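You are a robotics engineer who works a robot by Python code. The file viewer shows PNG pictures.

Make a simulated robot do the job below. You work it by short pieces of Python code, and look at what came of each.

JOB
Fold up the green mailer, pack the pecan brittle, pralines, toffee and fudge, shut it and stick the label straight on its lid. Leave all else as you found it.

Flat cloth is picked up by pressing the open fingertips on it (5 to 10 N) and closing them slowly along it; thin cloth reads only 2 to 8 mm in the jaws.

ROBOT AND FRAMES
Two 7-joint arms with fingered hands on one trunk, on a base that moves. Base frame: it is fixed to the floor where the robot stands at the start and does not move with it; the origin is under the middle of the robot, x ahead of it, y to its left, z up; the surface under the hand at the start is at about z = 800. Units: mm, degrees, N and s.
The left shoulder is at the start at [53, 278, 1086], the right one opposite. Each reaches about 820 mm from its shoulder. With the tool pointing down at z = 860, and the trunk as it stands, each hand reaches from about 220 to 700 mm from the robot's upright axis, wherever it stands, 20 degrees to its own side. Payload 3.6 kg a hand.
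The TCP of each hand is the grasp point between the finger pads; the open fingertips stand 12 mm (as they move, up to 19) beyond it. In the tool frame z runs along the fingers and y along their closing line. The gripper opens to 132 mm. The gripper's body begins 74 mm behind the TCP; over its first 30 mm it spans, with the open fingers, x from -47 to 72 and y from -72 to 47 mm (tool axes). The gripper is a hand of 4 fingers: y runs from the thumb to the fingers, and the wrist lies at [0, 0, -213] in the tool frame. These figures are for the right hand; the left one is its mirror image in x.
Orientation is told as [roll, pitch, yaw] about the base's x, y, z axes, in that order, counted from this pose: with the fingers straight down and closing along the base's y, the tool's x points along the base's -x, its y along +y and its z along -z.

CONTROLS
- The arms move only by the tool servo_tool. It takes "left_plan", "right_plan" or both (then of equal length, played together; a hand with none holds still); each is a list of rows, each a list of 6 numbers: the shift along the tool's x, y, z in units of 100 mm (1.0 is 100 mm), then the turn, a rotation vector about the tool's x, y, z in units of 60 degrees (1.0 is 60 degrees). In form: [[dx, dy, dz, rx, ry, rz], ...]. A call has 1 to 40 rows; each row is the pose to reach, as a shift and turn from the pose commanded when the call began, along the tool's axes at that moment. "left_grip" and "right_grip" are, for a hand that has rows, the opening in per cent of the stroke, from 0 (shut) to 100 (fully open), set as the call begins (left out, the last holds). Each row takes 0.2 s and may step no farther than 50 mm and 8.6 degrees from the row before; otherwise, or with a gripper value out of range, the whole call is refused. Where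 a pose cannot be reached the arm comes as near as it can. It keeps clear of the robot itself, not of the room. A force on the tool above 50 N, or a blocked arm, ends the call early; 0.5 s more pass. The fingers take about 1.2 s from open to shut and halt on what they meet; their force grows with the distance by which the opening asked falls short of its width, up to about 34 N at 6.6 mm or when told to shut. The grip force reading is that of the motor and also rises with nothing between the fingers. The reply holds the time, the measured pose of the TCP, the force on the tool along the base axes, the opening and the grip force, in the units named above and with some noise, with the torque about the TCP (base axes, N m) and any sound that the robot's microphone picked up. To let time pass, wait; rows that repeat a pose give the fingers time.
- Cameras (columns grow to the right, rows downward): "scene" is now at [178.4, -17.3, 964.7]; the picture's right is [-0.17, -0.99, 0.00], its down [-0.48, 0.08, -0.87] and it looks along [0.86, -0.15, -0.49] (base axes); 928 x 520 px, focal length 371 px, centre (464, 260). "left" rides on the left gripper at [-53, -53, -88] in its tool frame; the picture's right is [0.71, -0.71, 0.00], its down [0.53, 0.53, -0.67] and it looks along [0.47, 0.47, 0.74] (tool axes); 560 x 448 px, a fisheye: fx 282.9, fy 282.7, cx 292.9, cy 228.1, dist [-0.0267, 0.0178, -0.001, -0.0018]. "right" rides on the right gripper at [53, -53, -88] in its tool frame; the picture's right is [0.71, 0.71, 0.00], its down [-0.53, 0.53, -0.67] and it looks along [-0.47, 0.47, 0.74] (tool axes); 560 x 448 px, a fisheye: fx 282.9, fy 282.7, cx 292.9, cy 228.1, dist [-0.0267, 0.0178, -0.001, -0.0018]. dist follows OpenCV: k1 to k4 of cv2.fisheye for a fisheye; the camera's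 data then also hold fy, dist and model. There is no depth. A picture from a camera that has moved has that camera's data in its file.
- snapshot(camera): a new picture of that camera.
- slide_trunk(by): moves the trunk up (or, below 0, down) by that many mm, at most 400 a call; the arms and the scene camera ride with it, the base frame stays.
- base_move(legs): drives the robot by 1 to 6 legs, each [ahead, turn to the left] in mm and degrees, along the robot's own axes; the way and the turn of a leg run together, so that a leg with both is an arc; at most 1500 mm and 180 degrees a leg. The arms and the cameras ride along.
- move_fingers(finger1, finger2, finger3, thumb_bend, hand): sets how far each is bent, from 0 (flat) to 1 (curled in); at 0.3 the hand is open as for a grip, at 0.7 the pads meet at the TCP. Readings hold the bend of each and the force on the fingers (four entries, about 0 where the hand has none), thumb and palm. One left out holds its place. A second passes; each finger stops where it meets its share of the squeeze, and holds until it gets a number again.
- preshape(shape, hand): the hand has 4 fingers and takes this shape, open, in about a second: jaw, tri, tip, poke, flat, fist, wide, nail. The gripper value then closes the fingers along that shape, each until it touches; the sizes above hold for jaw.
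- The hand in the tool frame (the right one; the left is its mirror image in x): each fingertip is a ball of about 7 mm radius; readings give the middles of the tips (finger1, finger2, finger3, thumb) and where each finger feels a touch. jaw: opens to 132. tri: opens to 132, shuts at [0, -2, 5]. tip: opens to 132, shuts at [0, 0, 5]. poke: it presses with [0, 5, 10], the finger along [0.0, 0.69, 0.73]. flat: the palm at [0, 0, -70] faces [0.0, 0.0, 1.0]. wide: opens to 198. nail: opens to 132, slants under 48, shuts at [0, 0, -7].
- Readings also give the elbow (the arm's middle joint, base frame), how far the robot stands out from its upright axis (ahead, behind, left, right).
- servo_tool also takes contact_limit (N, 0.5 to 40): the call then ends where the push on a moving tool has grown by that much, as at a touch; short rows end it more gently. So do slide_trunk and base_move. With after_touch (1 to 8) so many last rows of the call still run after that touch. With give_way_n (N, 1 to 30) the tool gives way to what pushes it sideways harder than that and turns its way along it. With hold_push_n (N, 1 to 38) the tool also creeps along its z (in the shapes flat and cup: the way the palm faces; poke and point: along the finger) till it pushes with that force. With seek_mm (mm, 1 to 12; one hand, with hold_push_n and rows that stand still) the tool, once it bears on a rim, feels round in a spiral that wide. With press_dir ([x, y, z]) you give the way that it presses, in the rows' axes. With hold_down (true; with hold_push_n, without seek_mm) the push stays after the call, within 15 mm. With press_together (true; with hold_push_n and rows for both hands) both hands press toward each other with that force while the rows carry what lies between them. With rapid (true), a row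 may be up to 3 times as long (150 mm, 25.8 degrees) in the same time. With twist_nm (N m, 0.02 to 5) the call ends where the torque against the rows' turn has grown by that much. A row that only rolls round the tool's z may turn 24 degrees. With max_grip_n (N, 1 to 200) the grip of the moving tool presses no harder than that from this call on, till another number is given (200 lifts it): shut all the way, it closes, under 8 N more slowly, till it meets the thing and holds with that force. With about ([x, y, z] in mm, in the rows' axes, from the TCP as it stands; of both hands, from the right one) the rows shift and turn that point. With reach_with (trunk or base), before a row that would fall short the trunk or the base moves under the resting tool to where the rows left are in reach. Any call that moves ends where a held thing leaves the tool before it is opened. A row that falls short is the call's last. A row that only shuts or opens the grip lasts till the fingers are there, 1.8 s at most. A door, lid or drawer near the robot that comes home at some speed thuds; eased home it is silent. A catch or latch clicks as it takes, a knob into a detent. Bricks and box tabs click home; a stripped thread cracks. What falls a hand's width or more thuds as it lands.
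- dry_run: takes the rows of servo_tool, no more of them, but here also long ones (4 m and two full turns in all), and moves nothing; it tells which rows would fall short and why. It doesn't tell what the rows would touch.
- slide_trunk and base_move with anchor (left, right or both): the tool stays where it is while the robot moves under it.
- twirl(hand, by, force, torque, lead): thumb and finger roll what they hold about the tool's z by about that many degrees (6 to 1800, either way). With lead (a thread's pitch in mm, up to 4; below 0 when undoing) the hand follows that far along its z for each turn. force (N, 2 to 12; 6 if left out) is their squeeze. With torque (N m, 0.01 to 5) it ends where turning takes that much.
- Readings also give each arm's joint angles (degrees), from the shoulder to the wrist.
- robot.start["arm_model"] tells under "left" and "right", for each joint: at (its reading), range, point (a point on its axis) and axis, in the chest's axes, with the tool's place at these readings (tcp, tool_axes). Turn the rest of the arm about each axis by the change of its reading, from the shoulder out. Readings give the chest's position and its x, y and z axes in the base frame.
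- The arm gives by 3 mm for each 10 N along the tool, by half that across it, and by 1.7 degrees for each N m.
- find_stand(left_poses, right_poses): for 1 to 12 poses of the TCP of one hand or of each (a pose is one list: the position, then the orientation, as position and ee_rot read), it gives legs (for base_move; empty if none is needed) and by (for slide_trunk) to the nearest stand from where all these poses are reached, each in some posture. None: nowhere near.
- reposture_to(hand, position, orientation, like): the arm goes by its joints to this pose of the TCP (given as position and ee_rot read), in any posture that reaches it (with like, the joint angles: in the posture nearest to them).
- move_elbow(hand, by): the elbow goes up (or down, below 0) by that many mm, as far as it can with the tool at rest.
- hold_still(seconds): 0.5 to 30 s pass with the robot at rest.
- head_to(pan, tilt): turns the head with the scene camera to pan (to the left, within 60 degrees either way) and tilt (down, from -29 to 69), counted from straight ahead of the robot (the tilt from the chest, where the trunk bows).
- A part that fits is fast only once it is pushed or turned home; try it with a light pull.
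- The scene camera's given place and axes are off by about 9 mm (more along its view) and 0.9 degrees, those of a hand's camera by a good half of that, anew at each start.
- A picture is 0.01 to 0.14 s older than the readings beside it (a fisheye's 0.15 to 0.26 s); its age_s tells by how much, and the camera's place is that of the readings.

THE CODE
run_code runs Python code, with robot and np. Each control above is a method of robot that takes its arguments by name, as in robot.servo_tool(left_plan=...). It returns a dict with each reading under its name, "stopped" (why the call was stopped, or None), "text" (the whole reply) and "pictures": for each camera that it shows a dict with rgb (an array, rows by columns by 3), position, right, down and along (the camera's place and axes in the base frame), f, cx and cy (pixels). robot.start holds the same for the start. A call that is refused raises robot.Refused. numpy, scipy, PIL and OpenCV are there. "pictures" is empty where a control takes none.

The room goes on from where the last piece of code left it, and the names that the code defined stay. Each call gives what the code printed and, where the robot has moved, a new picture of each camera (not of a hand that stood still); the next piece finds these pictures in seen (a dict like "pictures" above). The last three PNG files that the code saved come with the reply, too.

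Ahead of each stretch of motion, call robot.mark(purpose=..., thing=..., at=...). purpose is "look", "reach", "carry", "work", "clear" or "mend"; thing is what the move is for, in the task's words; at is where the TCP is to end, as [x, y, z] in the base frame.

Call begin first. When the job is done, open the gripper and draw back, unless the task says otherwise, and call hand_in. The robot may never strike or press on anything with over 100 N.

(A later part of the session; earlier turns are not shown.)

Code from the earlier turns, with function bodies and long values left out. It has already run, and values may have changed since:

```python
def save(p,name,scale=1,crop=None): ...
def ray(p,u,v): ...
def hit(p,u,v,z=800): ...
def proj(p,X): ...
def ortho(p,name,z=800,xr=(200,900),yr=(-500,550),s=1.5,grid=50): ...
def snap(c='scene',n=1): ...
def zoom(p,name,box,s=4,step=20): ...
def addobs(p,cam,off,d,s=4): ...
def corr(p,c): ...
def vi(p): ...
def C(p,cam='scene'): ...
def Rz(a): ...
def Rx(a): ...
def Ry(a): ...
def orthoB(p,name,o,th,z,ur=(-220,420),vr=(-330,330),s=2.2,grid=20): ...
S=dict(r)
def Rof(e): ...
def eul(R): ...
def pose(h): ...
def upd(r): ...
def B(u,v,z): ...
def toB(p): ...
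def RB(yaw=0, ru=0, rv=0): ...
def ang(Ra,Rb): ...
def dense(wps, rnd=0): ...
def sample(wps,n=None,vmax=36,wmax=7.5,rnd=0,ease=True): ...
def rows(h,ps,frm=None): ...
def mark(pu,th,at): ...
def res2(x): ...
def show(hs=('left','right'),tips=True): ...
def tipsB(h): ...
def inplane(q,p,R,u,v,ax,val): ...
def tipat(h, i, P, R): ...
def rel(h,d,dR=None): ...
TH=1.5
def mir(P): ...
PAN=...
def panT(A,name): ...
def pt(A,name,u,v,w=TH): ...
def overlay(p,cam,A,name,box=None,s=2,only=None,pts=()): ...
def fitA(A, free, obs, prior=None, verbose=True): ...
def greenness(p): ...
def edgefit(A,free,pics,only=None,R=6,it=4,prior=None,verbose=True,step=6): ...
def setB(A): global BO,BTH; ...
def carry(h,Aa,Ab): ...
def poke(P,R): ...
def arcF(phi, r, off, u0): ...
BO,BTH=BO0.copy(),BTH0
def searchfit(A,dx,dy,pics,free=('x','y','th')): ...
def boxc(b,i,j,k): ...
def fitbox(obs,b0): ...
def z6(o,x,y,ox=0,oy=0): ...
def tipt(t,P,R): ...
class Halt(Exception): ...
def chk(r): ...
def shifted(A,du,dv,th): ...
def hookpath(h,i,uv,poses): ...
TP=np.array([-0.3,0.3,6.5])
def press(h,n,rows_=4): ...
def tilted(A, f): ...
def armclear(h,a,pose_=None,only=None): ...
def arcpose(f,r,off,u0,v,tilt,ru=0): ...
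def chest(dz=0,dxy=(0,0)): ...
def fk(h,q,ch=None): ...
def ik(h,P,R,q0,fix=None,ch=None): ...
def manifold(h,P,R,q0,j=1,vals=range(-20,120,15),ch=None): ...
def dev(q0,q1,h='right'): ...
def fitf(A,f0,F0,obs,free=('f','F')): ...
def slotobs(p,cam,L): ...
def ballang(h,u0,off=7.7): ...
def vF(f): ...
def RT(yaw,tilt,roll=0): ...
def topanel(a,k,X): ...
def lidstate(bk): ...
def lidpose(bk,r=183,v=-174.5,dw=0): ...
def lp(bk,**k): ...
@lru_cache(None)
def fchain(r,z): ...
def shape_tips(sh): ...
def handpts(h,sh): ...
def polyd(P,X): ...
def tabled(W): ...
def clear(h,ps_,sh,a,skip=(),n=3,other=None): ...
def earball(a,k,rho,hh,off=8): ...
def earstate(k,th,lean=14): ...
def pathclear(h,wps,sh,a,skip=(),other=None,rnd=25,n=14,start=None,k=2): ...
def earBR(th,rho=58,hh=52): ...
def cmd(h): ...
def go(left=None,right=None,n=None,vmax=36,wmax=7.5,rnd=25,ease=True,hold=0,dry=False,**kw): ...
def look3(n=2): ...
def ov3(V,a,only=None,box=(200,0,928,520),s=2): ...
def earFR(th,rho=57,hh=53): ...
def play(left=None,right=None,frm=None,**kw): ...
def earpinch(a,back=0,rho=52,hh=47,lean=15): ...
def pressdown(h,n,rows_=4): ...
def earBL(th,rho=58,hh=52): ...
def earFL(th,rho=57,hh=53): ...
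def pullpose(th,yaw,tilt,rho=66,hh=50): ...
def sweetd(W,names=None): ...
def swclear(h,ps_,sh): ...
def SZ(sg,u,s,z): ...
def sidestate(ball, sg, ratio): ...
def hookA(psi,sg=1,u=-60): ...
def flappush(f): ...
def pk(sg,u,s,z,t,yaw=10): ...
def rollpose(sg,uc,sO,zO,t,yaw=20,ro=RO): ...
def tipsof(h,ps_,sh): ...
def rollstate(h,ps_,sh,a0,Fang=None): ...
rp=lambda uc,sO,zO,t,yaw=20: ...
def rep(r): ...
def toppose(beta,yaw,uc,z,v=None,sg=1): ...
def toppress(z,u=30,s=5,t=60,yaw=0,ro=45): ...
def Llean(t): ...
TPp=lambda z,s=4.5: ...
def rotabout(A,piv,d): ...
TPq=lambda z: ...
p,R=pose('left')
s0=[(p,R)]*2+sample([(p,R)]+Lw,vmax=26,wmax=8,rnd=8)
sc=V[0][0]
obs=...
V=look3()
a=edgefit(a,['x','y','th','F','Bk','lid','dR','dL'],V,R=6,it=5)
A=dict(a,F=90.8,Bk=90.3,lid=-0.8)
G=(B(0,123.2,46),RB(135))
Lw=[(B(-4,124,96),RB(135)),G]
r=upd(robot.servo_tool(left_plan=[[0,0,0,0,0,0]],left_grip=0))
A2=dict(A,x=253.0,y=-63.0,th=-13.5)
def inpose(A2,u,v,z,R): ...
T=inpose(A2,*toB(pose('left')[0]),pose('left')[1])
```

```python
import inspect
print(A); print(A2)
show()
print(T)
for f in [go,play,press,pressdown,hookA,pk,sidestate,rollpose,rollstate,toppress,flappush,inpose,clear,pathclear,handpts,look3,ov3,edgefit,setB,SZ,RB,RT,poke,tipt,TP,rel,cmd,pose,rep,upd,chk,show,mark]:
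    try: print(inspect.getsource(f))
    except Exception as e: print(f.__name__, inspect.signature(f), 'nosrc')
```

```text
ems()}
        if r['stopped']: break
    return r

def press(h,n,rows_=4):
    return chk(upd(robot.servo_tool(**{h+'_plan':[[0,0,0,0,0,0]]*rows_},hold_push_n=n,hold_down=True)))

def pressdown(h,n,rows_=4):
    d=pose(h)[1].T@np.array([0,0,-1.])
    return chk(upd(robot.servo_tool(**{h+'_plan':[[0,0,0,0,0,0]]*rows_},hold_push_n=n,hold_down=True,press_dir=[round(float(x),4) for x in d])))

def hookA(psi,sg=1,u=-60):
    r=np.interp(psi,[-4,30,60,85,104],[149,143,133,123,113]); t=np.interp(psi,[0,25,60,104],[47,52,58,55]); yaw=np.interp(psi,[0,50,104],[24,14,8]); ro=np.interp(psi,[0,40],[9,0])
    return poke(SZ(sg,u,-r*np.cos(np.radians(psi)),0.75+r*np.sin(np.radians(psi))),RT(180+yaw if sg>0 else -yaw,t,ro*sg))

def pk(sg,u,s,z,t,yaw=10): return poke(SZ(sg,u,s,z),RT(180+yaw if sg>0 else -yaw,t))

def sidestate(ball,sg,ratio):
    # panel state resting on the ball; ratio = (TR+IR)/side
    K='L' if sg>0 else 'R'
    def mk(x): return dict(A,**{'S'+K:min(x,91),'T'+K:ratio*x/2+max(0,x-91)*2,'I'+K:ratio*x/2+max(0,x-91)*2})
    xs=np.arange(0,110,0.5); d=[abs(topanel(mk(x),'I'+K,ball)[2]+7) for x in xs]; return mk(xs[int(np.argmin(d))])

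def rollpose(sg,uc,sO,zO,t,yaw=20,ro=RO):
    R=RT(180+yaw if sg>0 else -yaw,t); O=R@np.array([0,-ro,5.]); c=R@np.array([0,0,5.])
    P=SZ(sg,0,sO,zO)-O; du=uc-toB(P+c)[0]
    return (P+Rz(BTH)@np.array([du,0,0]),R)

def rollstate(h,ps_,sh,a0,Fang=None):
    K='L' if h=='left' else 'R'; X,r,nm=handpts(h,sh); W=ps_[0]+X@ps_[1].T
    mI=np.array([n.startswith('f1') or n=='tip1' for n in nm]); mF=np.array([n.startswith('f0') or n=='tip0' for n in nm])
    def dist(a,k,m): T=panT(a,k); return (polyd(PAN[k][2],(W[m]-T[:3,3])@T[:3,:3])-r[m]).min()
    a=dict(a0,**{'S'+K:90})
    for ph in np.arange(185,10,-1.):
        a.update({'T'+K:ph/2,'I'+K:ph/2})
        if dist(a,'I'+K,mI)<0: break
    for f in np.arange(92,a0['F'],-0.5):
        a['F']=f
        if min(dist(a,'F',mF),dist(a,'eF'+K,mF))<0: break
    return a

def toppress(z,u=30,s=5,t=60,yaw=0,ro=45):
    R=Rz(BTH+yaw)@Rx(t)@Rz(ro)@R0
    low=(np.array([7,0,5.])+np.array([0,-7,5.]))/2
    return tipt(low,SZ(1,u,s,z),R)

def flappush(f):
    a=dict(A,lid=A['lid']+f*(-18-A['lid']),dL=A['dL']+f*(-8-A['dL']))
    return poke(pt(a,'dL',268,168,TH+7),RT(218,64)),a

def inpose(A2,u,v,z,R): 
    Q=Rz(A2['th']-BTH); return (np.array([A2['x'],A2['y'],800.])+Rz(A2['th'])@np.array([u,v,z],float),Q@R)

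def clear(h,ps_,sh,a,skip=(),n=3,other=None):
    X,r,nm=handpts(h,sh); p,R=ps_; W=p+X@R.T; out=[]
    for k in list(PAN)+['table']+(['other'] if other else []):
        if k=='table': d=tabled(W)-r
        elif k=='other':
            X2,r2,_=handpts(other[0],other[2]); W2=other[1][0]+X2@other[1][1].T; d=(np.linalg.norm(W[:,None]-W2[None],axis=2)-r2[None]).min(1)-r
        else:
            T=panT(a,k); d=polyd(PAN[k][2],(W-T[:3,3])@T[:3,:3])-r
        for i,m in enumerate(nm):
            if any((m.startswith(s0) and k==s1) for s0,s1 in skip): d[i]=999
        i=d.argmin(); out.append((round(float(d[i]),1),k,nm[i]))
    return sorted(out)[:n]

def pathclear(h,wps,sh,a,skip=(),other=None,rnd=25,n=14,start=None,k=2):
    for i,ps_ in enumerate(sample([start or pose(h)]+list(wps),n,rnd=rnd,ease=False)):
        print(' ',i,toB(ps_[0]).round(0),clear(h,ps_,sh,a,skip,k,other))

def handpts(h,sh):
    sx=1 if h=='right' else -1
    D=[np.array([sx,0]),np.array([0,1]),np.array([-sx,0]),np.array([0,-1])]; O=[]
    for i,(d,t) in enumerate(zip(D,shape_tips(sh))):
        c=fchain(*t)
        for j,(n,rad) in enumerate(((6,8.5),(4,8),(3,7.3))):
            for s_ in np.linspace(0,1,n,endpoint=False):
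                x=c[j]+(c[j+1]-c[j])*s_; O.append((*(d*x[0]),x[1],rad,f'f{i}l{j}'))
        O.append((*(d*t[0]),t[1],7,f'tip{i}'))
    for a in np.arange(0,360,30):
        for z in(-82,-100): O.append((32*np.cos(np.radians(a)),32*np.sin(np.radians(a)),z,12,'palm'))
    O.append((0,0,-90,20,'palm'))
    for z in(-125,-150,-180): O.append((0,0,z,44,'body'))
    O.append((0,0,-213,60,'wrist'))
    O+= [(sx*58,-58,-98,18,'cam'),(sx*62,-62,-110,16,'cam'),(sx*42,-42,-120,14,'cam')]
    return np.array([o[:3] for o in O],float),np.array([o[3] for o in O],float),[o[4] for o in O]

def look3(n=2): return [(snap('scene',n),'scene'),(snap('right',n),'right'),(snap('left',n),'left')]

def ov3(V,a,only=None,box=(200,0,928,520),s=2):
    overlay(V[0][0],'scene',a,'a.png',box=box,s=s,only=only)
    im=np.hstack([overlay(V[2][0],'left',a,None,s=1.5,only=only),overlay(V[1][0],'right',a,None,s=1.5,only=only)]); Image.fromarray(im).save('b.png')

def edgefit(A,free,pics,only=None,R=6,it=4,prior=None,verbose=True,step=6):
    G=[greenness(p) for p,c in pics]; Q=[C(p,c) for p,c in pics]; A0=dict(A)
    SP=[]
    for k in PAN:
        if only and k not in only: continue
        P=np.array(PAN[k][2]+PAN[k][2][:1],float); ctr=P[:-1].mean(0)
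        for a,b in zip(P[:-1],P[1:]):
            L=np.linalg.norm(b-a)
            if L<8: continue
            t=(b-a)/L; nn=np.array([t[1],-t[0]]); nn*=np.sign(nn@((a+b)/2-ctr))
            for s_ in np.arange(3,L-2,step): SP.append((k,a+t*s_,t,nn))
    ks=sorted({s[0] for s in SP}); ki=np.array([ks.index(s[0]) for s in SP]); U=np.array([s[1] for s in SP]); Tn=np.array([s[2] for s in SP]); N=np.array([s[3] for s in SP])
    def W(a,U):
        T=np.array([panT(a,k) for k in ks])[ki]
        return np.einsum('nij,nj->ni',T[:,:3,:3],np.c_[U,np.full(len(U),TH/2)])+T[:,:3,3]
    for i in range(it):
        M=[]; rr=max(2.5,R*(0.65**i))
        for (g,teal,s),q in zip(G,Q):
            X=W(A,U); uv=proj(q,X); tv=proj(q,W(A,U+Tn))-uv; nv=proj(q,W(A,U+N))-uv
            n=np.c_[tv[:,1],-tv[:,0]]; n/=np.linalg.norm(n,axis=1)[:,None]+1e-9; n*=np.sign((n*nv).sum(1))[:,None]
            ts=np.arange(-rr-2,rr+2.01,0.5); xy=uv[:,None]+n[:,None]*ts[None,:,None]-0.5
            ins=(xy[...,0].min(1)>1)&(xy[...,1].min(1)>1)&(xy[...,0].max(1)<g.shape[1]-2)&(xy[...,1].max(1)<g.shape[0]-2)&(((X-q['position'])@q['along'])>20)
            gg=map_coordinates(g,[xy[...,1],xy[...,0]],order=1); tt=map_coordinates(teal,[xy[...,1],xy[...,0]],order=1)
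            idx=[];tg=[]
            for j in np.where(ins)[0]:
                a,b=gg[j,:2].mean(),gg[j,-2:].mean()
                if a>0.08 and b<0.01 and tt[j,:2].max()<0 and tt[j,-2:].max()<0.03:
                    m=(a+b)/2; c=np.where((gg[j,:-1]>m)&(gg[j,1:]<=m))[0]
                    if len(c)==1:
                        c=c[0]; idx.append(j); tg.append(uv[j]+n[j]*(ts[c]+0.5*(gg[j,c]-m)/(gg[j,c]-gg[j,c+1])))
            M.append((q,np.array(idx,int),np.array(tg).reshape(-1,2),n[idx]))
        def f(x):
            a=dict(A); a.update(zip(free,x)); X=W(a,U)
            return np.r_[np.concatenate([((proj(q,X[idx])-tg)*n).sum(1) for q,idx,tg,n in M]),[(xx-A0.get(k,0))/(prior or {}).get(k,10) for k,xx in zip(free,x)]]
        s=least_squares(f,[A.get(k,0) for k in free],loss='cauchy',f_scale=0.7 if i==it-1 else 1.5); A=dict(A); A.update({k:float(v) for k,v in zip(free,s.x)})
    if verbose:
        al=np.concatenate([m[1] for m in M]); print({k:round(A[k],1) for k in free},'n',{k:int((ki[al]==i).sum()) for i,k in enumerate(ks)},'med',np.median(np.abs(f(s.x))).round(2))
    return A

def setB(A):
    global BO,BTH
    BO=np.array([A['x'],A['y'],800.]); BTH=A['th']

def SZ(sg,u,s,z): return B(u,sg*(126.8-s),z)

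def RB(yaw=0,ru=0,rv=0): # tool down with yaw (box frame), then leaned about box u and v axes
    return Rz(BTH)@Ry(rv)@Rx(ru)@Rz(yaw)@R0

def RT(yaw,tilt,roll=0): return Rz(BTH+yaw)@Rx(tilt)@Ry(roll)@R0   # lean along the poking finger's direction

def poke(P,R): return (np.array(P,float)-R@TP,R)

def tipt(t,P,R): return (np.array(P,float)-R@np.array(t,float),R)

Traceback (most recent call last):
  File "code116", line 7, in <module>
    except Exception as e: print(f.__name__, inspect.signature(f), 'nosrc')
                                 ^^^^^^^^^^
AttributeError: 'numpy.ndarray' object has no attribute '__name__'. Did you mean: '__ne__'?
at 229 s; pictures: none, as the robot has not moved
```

```python
for k,v in PAN.items(): print(k,v)
show()
print(S.keys())
V=look3(); ov3(V,A)
```

```text
base (None, None, [(-80.3, -126.8), (-80.3, 126.8), (80.3, 126.8), (80.3, -126.8)])
F ('base', ('u', -80.3, -1), [(-80.3, -123.3), (-157.5, -123.3), (-157.5, -11), (-150, -8), (-146.5, 0), (-150, 8), (-157.5, 11), (-157.5, 123.3), (-80.3, 123.3)])
Bk ('base', ('u', 80.3, 1), [(80.3, -123.3), (157.5, -123.3), (157.5, 123.3), (80.3, 123.3)])
lid ('Bk', ('u', 157.5, 1), [(157.5, -115.3), (313, -115.3), (313, 115.3), (157.5, 115.3)])
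tuck ('lid', ('u', 313, 1), [(313, -110), (366, -110), (380, -104), (386, -90), (386, 90), (380, 104), (366, 110), (313, 110)])
eFL ('F', ('v', 123.3, 1), [(-81.5, 123.3), (-82, 193), (-85, 197.5), (-139, 197.5), (-152, 172.5), (-155.5, 123.3)])
eBL ('Bk', ('v', 123.3, 1), [(81.5, 123.3), (82, 193), (85, 197.5), (139, 197.5), (152, 172.5), (155.5, 123.3)])
dL ('lid', ('v', 115.3, 1), [(161, 115.3), (163, 126), (170, 140), (184, 155), (203, 170), (226, 184), (281, 184), (306, 115.3)])
SL ('base', ('v', 126.8, 1), [(-80.6, 126.8), (-80.6, 205), (80.6, 205), (80.6, 126.8)])
TL ('SL', ('v', 205, 1), [(-77, 205), (-77, 211.5), (77, 211.5), (77, 205)])
IL ('TL', ('v', 211.5, 1), [(-77, 211.5), (-73.4, 287), (-57, 287), (-56, 290.3), (-28, 290.3), (-27, 287), (27, 287), (28, 290.3), (56, 290.3), (57, 287), (73.4, 287), (77, 211.5)])
eFR ('F', ('v', -123.3, -1), [(-81.5, -123.3), (-82, -193), (-85, -197.5), (-139, -197.5), (-152, -172.5), (-155.5, -123.3)])
eBR ('Bk', ('v', -123.3, -1), [(81.5, -123.3), (82, -193), (85, -197.5), (139, -197.5), (152, -172.5), (155.5, -123.3)])
dR ('lid', ('v', -115.3, -1), [(161, -115.3), (163, -126), (170, -140), (184, -155), (203, -170), (226, -184), (281, -184), (306, -115.3)])
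SR ('base', ('v', -126.8, -1), [(-80.6, -126.8), (-80.6, -205), (80.6, -205), (80.6, -126.8)])
TR ('SR', ('v', -205, -1), [(-77, -205), (-77, -211.5), (77, -211.5), (77, -205)])
IR ('TR', ('v', -211.5, -1), [(-77, -211.5), (-73.4, -287), (-57, -287), (-56, -290.3), (-28, -290.3), (-27, -287), (27, -287), (28, -290.3), (56, -290.3), (57, -287), (73.4, -287), (77, -211.5)])
t 229.3 stopped None
left B [  0.1 122.5  47.3] eulB [  0.2   0.2 134.8] F_B [ 0.4 -0.4 -0.8] T [-0.02 -0.   -0.01] open 14.7 gf 12.4 ff [9.3, 9.6, 7.0, 0.0, 7.3, 0.0]
   tipsB [[-8.9, 131.5, 42.1], [-8.2, 114.1, 41.8], [8.5, 113.8, 42.4], [10.0, 131.6, 42.4]] j [50.4, 21.5, -64.6, 84.6, -125.8, 87.0, 109.1]
right B [-112.  -291.6   79.3] eulB [ 46.7  -6.5 -30.4] F_B [-0.1 -0.5  0.4] T [ 0.01 -0.01  0.02] open 0.0 gf 0.0 ff [0.0, 0.0, 0.0, 0.0, 0.1, 0.0]
   tipsB [[-139.9, -297.2, 95.5], [-118.3, -295.2, 111.9], [-107.4, -317.3, 100.5], [-109.7, -288.7, 74.7]] j [7.2, 88.1, -62.0, 122.1, 21.0, -0.1, 20.9]
   | left_mean force: [-0.24, 0.02, 0.07] | left_touch: [[-10.1, 2.8, 4.8], [-3.3, 8.9, 5.1], [9.3, -3.0, 4.1], [3.0, -10.1, 5.1]] | right_mean force: [-0.03, -0.03, -0.13]
dict_keys(['stopped', 'text', 'time_s', 'left_position', 'left_ee_rot', 'left_wrist_force', 'left_torque', 'left_opening', 'left_grasp_force', 'left_shape', 'left_bend', 'left_finger forces', 'left_fingertips', 'left_joint angles', 'left_elbow', 'right_position', 'right_ee_rot', 'right_wrist_force', 'right_torque', 'right_opening', 'right_grasp_force', 'right_shape', 'right_bend', 'right_finger forces', 'right_fingertips', 'right_joint angles', 'right_elbow', 'trunk travel left (down, up)', 'robot x, y, heading', 'stands out', 'chest position', 'chest axes', 'head pan, tilt', 'pictures', "left joints allow a turn about the tool's z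 of", "right joints allow a turn about the tool's z of", 'left_mean force', 'left_still pressing with', 'left_touch', 'right_mean force', 'right_touch', 'stopped in row 8 (right hand)', 'cut short', 'stopped in row 4 (left hand)', 'right hand out of reach, approached as far as the arm can', 'right_still pressing with', 'stopped in row 11 (left hand)', 'heard'])
at 229 s; pictures: a.png, b.png
```

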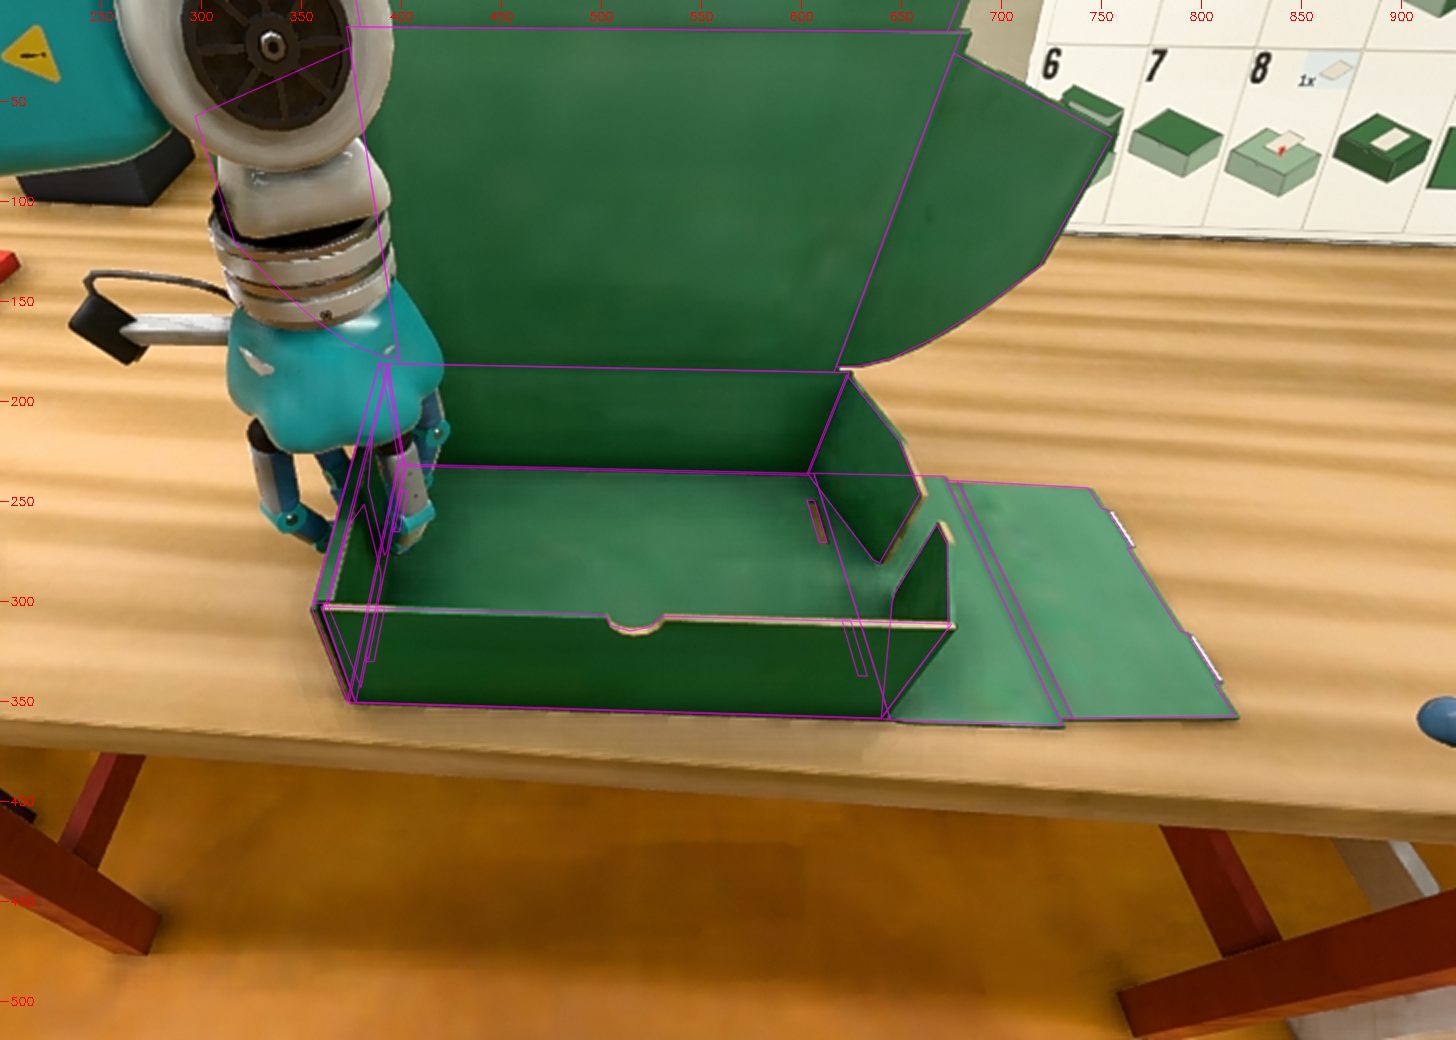

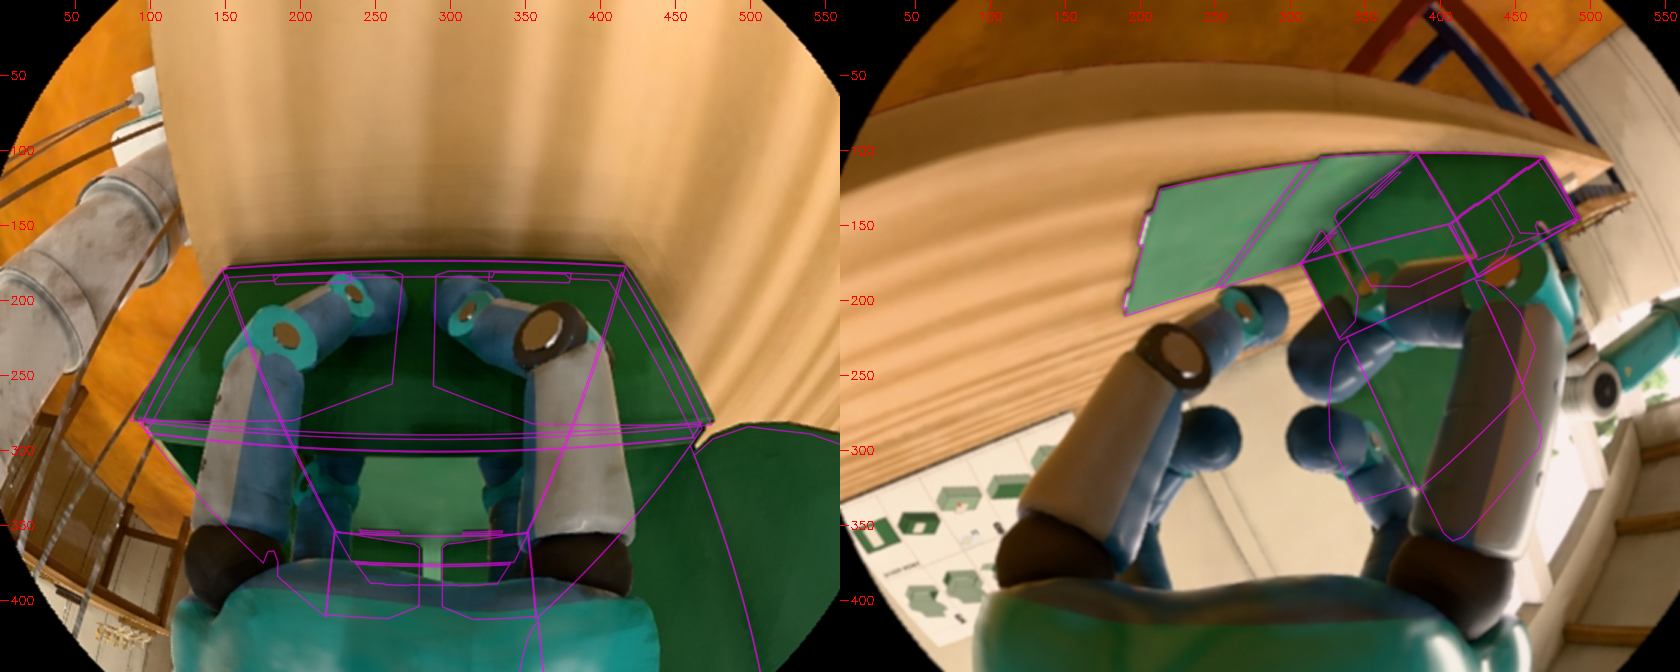

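```python
mark('carry','green mailer',T[0])
r=go(left=[T]); show()
A=dict(A2); setB(A)
V=look3()
A=edgefit(A,['x','y','th','F','Bk','lid','dR','eFR','eBR'],V,R=8)
setB(A); ov3(V,A); show()
```

```text
t 230.3 stopped None
left B [-47.9 135.8  46.1] eulB [  0.4  -0.1 131.5] F_B [ 0.8 -0.1  0. ] T [ 0.01  0.05 -0.03] open 14.7 gf 12.1 ff [12.2, 12.4, 10.3, 0.0, 10.8, 0.0]
   tipsB [[-56.5, 145.2, 40.9], [-56.8, 127.8, 40.7], [-39.2, 127.0, 42.0], [-38.1, 144.6, 42.1]] j [46.4, 26.2, -66.6, 96.9, -127.6, 88.9, 112.4]
right B [-112.4 -292.3   79. ] eulB [ 46.7  -6.6 -30.4] F_B [ 0.3  0.2 -0.3] T [-0.01  0.02  0.01] open 0.0 gf 0.1 ff [0.0, 0.0, 0.0, 0.0, 0.0, 0.0]
   tipsB [[-140.4, -297.9, 95.1], [-118.7, -295.9, 111.6], [-107.8, -318.0, 100.2], [-110.1, -289.4, 74.4]] j [7.2, 88.1, -62.0, 122.1, 21.0, -0.1, 20.9]
   | left_touch: [[-10.4, 3.2, 5.4], [-3.2, 8.8, 5.2], [8.8, -3.2, 4.1], [3.3, -10.8, 3.9]]
{'x': 252.6, 'y': -63.3, 'th': -13.1, 'F': 89.2, 'Bk': 91.7, 'lid': -3.8, 'dR': 8.2, 'eFR': 71.7, 'eBR': 68.6} n {'Bk': 17, 'F': 142, 'IL': 23, 'IR': 80, 'SL': 89, 'SR': 42, 'TL': 18, 'TR': 1, 'base': 103, 'dL': 8, 'dR': 44, 'eBL': 2, 'eBR': 18, 'eFL': 35, 'eFR': 5, 'lid': 4, 'tuck': 10} med 0.59
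t 230.3 stopped None
left B [ -0.8 123.2  46.1] eulB [  0.4  -0.1 134.5] F_B [ 0.8 -0.   0. ] T [ 0.01  0.05 -0.03] open 14.7 gf 12.1 ff [12.2, 12.4, 10.3, 0.0, 10.8, 0.0]
   tipsB [[-9.9, 132.2, 40.9], [-9.3, 114.8, 40.7], [8.3, 114.9, 42.0], [8.5, 132.6, 42.1]] j [46.4, 26.2, -66.6, 96.9, -127.6, 88.9, 112.4]
right B [ -42.6 -307.6   79. ] eulB [ 46.7  -6.6 -27.4] F_B [ 0.3  0.2 -0.3] T [-0.01  0.02  0.01] open 0.0 gf 0.1 ff [0.0, 0.0, 0.0, 0.0, 0.0, 0.0]
   tipsB [[-70.3, -314.7, 95.1], [-48.8, -311.6, 111.6], [-36.7, -333.1, 100.2], [-40.5, -304.7, 74.4]] j [7.2, 88.1, -62.0, 122.1, 21.0, -0.1, 20.9]
   | left_touch: [[-10.4, 3.2, 5.4], [-3.2, 8.8, 5.2], [8.8, -3.2, 4.1], [3.3, -10.8, 3.9]]
at 230 s; pictures: scene, left, a.png, b.png
```

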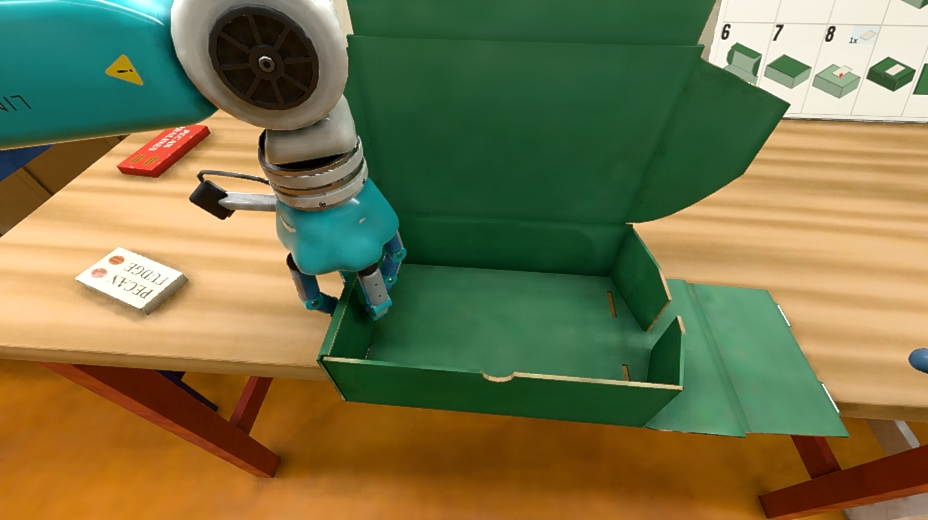

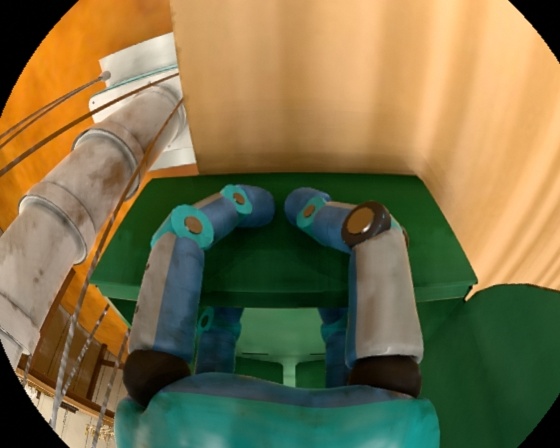

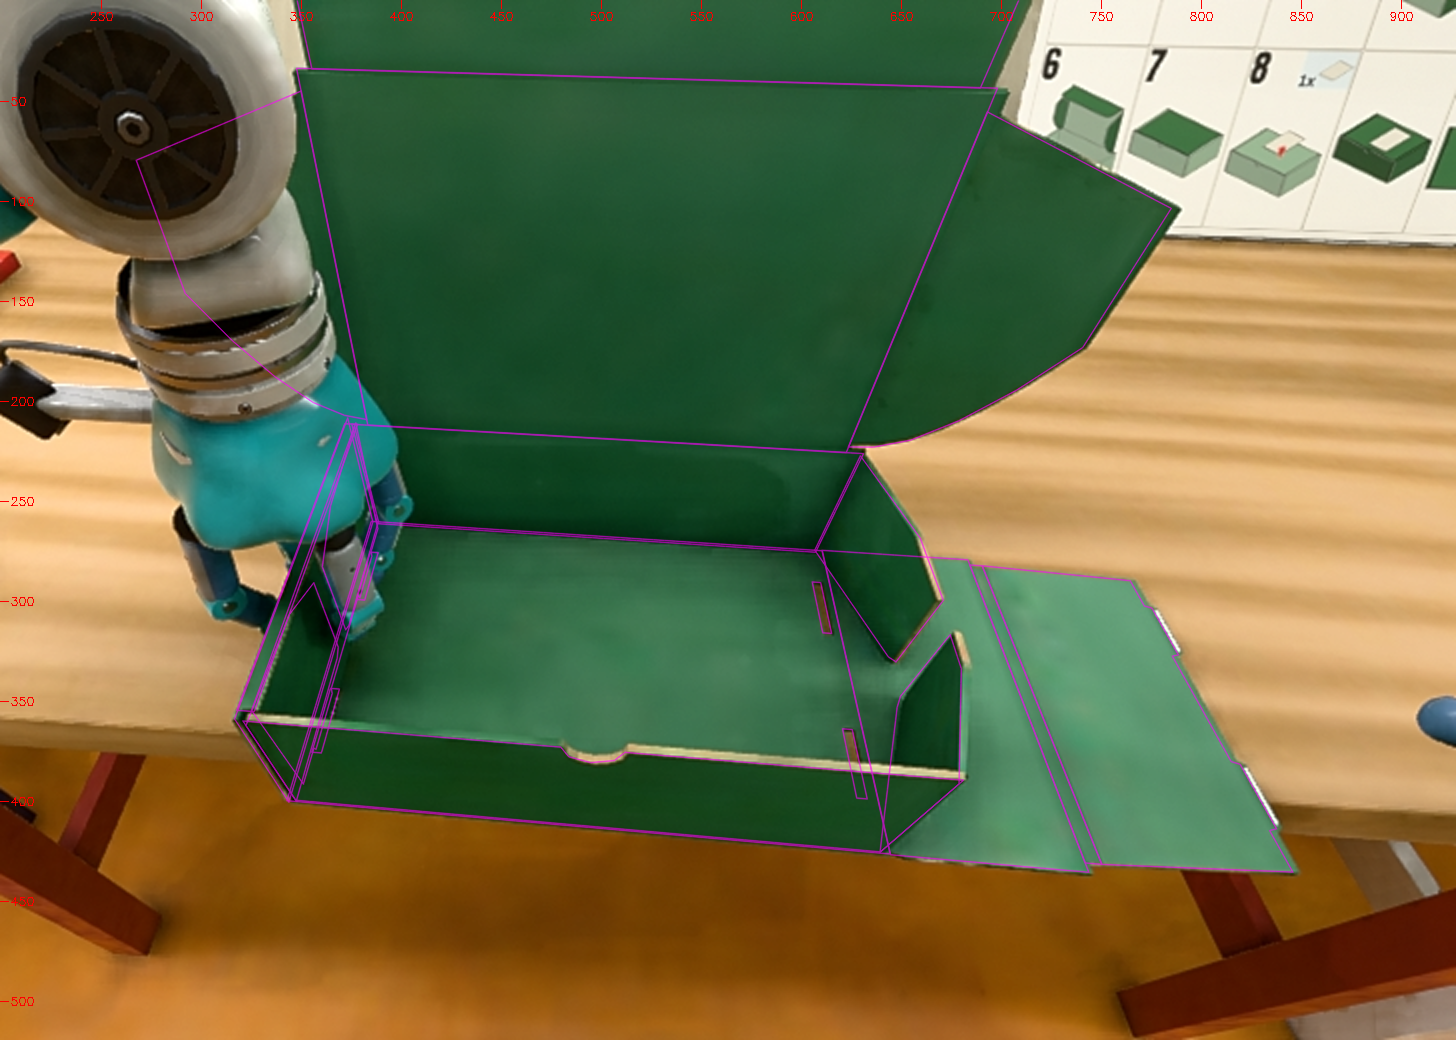

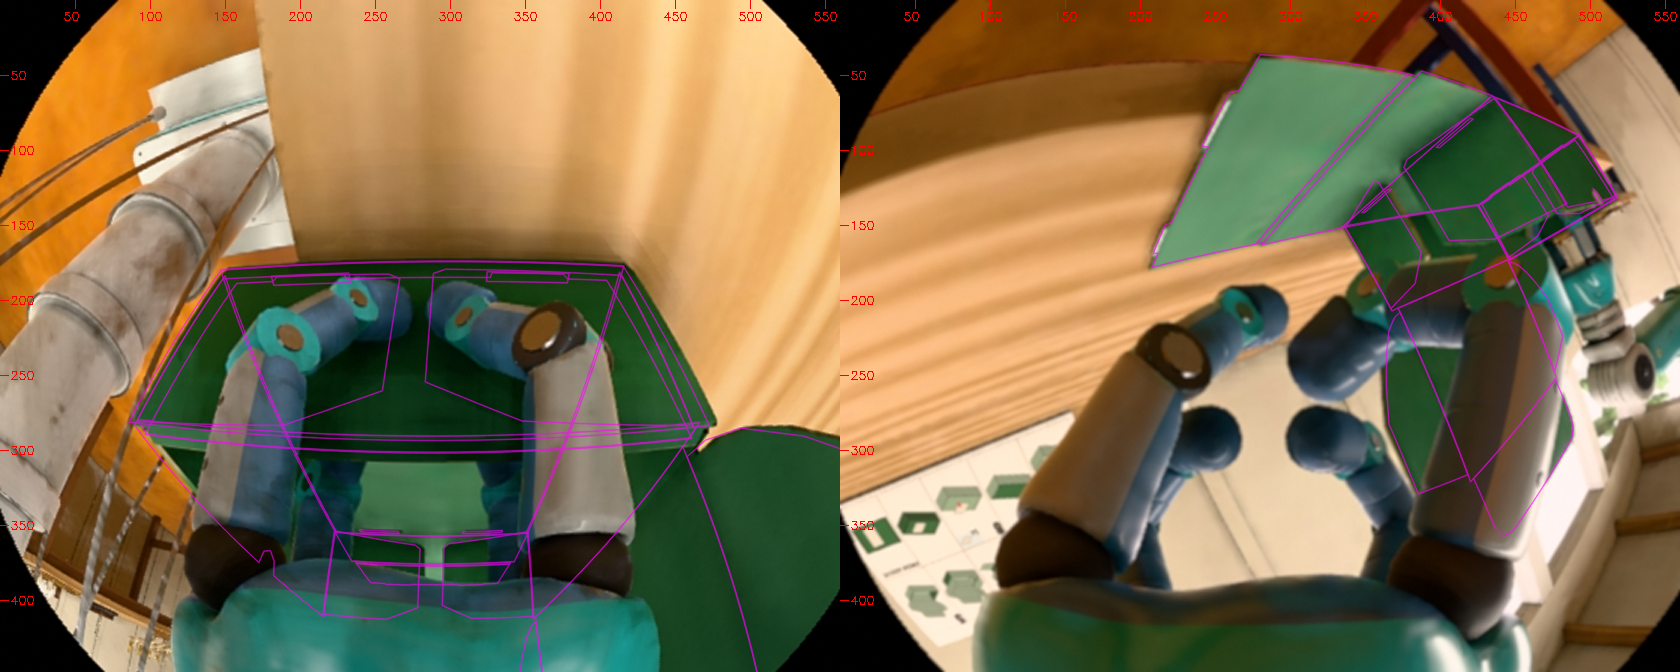

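```python
print('table edge u at v=-287,0,127:',[min(np.arange(-80,0,0.5),key=lambda u:abs(B(u,v,0)[0]-0.22*B(u,v,0)[1]-216.7)) for v in(-287,0,127)])
for g,vv in((58,106),(58,110),(66,104),(70,102)):
    Tl=(B(5,vv,13.5),RB(135))
    print(g,vv,clear('left',Tl,g,A,skip=[('tip','base'),('tip','table'),('f','base'),('f','table')],n=4))
```

```text
table edge u at v=-287,0,127: [np.float64(-45.0), np.float64(-48.5), np.float64(-50.5)]
58 106 [(0.7, 'SL', 'f3l0'), (0.7, 'TL', 'f0l0'), (4.4, 'IL', 'palm'), (6.3, 'eBL', 'f3l0')]
58 110 [(3.4, 'IL', 'palm'), (3.4, 'TL', 'palm'), (4.2, 'SL', 'f3l0'), (9.9, 'eBL', 'f3l0')]
66 104 [(-0.8, 'SL', 'f3l0'), (-0.8, 'TL', 'f0l0'), (4.5, 'IL', 'palm'), (5.1, 'eBL', 'f3l0')]
70 102 [(-2.6, 'SL', 'f3l0'), (-2.6, 'TL', 'f0l0'), (3.3, 'IL', 'f3l0'), (3.7, 'eBL', 'f3l0')]
at 230 s; pictures: none, as the robot has not moved
```

```python
def flapR(f):
    a=dict(A,lid=A['lid']+f*(-7-A['lid']),dR=A['dR']+f*(-7-A['dR']),Bk=A['Bk']+f*(86-A['Bk']))
    return poke(pt(a,'dR',268,-168,TH+7),RT(-38,64)),a
for f in(0,0.5,1):
    p_,a=flapR(f); print(f,toB(p_[0]+p_[1]@TP).round(1),clear('right',p_,'poke',a,skip=[('tip3','dR')],n=3))
p0=flapR(0)[0]; pre=(p0[0]+Rz(BTH)@np.array([-18,-4,0]),p0[1])
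pathclear('right',[pre],'poke',A,n=8)
print(go(right=[pre,flapR(1)[0]],dry=True))
H0=hookA(-4,sg=-1); print(toB(H0[0]+H0[1]@TP), clear('right',H0,'poke',A,n=5))
for psi in(0,15,30,45,60,75,85):
    H=hookA(psi,sg=-1); b=H[0]+H[1]@TP; a=sidestate(b,-1,0.4); print(psi,toB(b).round(0),round(a['SR']),clear('right',H,'poke',a,skip=[('tip3','IR')],n=3))
```

```text
0 [  67.  -166.4  188.9] [(2.8, 'dR', 'f3l2'), (45.3, 'lid', 'tip3'), (58.5, 'tuck', 'f1l2')]
0.5 [  86.2 -167.9  188.7] [(3.4, 'dR', 'f3l2'), (45.3, 'lid', 'tip3'), (59.0, 'tuck', 'f1l2')]
1 [ 105.5 -168.6  186.5] [(3.9, 'dR', 'f3l2'), (45.2, 'lid', 'tip3'), (58.7, 'tuck', 'f1l2')]
  0 [ -32. -291.   93.] [(80.4, 'IR', 'tip3'), (82.2, 'table', 'tip3')]
  1 [ -21. -274.  107.] [(94.7, 'IR', 'tip3'), (96.4, 'table', 'tip3')]
  2 [ -10. -258.  121.] [(97.7, 'dR', 'f1l1'), (108.7, 'IR', 'f3l2')]
  3 [   1. -241.  135.] [(78.7, 'dR', 'tip3'), (106.2, 'eBR', 'tip3')]
  4 [  12. -225.  149.] [(58.6, 'dR', 'tip3'), (102.2, 'eBR', 'tip3')]
  5 [  23. -208.  163.] [(41.2, 'dR', 'tip3'), (95.8, 'lid', 'tip3')]
  6 [  34. -191.  177.] [(26.5, 'dR', 'tip3'), (76.1, 'lid', 'tip3')]
  7 [  45. -175.  191.] [(17.3, 'dR', 'tip3'), (56.4, 'lid', 'tip3')]
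every row is in reach
right fingertips at the last pose, as now bent (base frame): [[282.0, -255.0, 1000.0], [300.0, -265.0, 1018.0], [305.0, -285.0, 1001.0], [316.0, -251.0, 986.0]]
[ -60.   -275.44   -9.64] [(0.5, 'IR', 'f3l2'), (5.1, 'table', 'f2l2'), (56.7, 'TR', 'tip3'), (63.2, 'SR', 'tip3'), (120.2, 'eFR', 'f1l1')]
0 [ -60. -275.    1.] 2 [(-1.6, 'IR', 'f3l2'), (8.2, 'table', 'tip3'), (55.7, 'TR', 'tip3')]
15 [ -60. -267.   38.] 16 [(1.4, 'IR', 'f3l2'), (34.4, 'table', 'tip3'), (53.0, 'TR', 'tip3')]
30 [ -60. -251.   72.] 91 [(66.9, 'table', 'tip3'), (106.5, 'eFR', 'tip3'), (115.1, 'eBR', 'tip3')]
45 [ -60. -224.   98.] 42 [(4.9, 'IR', 'f3l2'), (45.8, 'TR', 'tip3'), (52.3, 'SR', 'tip3')]
60 [ -60. -193.  116.] 55 [(6.1, 'IR', 'f3l2'), (41.2, 'TR', 'tip3'), (47.7, 'SR', 'tip3')]
75 [ -60. -160.  123.] 68 [(5.6, 'IR', 'f3l2'), (35.7, 'TR', 'tip3'), (42.2, 'SR', 'tip3')]
85 [ -60. -138.  123.] 78 [(5.7, 'IR', 'f3l2'), (31.2, 'TR', 'f3l2'), (37.6, 'SR', 'f3l2')]
at 230 s; pictures: scene
```

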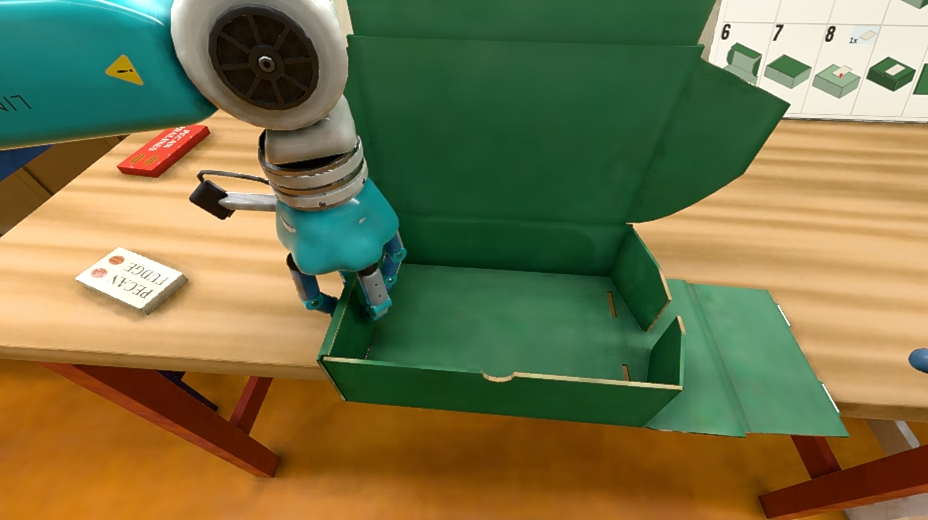

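```python
Tl=(B(5,110,16),RB(135))
mark('reach','green mailer',Tl[0])
r=chk(go(left=[Tl],right=[pre],left_grip=58,n=8))
mark('work','green mailer',B(5,110,13))
r=press('left',24); show(('left',))
p1=flapR(0.9)[0]
mark('work','green mailer dust flap',p1[0])
r=go(right=[p1],contact_limit=2.0,vmax=12); show()
V=look3()
A1=edgefit(dict(A,Bk=88,lid=-6,dR=-4),['x','y','th','F','Bk','lid','dR','eFR','eBR'],V,R=8); ov3(V,A1)
```

```text
t 233.3 stopped None
left B [  6.9 108.3  14.1] eulB [  0.5   0.9 134.7] F_B [-1.5  4.7 22.9] T [-0.63  0.29 -0.08] open 76.0 gf 0.0 ff [0.0, 14.9, 7.8, 0.0, 0.1, 0.0]
   tipsB [[-25.1, 140.5, 8.3], [-24.4, 76.8, 10.3], [38.3, 76.6, 11.1], [39.3, 140.7, 8.8]] j [45.3, 22.7, -68.3, 89.6, -130.0, 83.9, 110.2]
   | left_mean force: [-0.16, 3.91, 15.81] | left_touch: [-, [-3.7, 46.0, 10.5], [45.1, -1.5, 12.5], -] | right_mean force: [-0.08, 0.16, -0.12]
t 236.8 stopped None
left B [  6.8 107.6  16. ] eulB [  0.8   0.9 134.6] F_B [-1.6  4.2 22.2] T [-0.62  0.24 -0.12] open 76.0 gf 0.1 ff [0.0, 14.2, 8.1, 0.0, 0.0, 0.0]
   tipsB [[-25.1, 139.8, 10.2], [-24.2, 76.1, 11.0], [38.6, 75.4, 11.8], [39.3, 139.9, 10.5]] j [45.3, 22.6, -68.1, 89.6, -129.7, 84.0, 110.0]
right B [  97.7 -174.   190.6] eulB [ 64.   -0.3 -38.1] F_B [-1.1  0.2  0.6] T [ 0.01  0.04 -0.02] open 0.0 gf 0.1 ff [0.1, 0.0, 0.0, 0.1, 1.3, 0.0]
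   tipsB [[67.9, -180.7, 202.5], [87.9, -186.5, 220.0], [97.6, -205.3, 203.1], [100.9, -170.2, 189.0]] j [23.7, 69.3, -51.3, 121.2, 32.7, -14.8, 29.4]
   | left_touch: [-, [-2.7, 45.3, 12.4], [46.1, -3.4, 13.5], -] | right_touch: [-, -, -, [-3.9, 1.3, 12.8]]
{'x': 252.9, 'y': -65.0, 'th': -13.4, 'F': 89.5, 'Bk': 84.5, 'lid': -5.9, 'dR': 1.4, 'eFR': 71.2, 'eBR': 69.6} n {'Bk': 11, 'F': 84, 'IL': 3, 'IR': 44, 'SL': 46, 'SR': 30, 'TL': 7, 'TR': 0, 'base': 65, 'dL': 31, 'dR': 47, 'eBL': 7, 'eBR': 11, 'eFL': 12, 'eFR': 2, 'lid': 16, 'tuck': 14} med 0.56
at 237 s; pictures: scene, right, left, a.png, b.png
```

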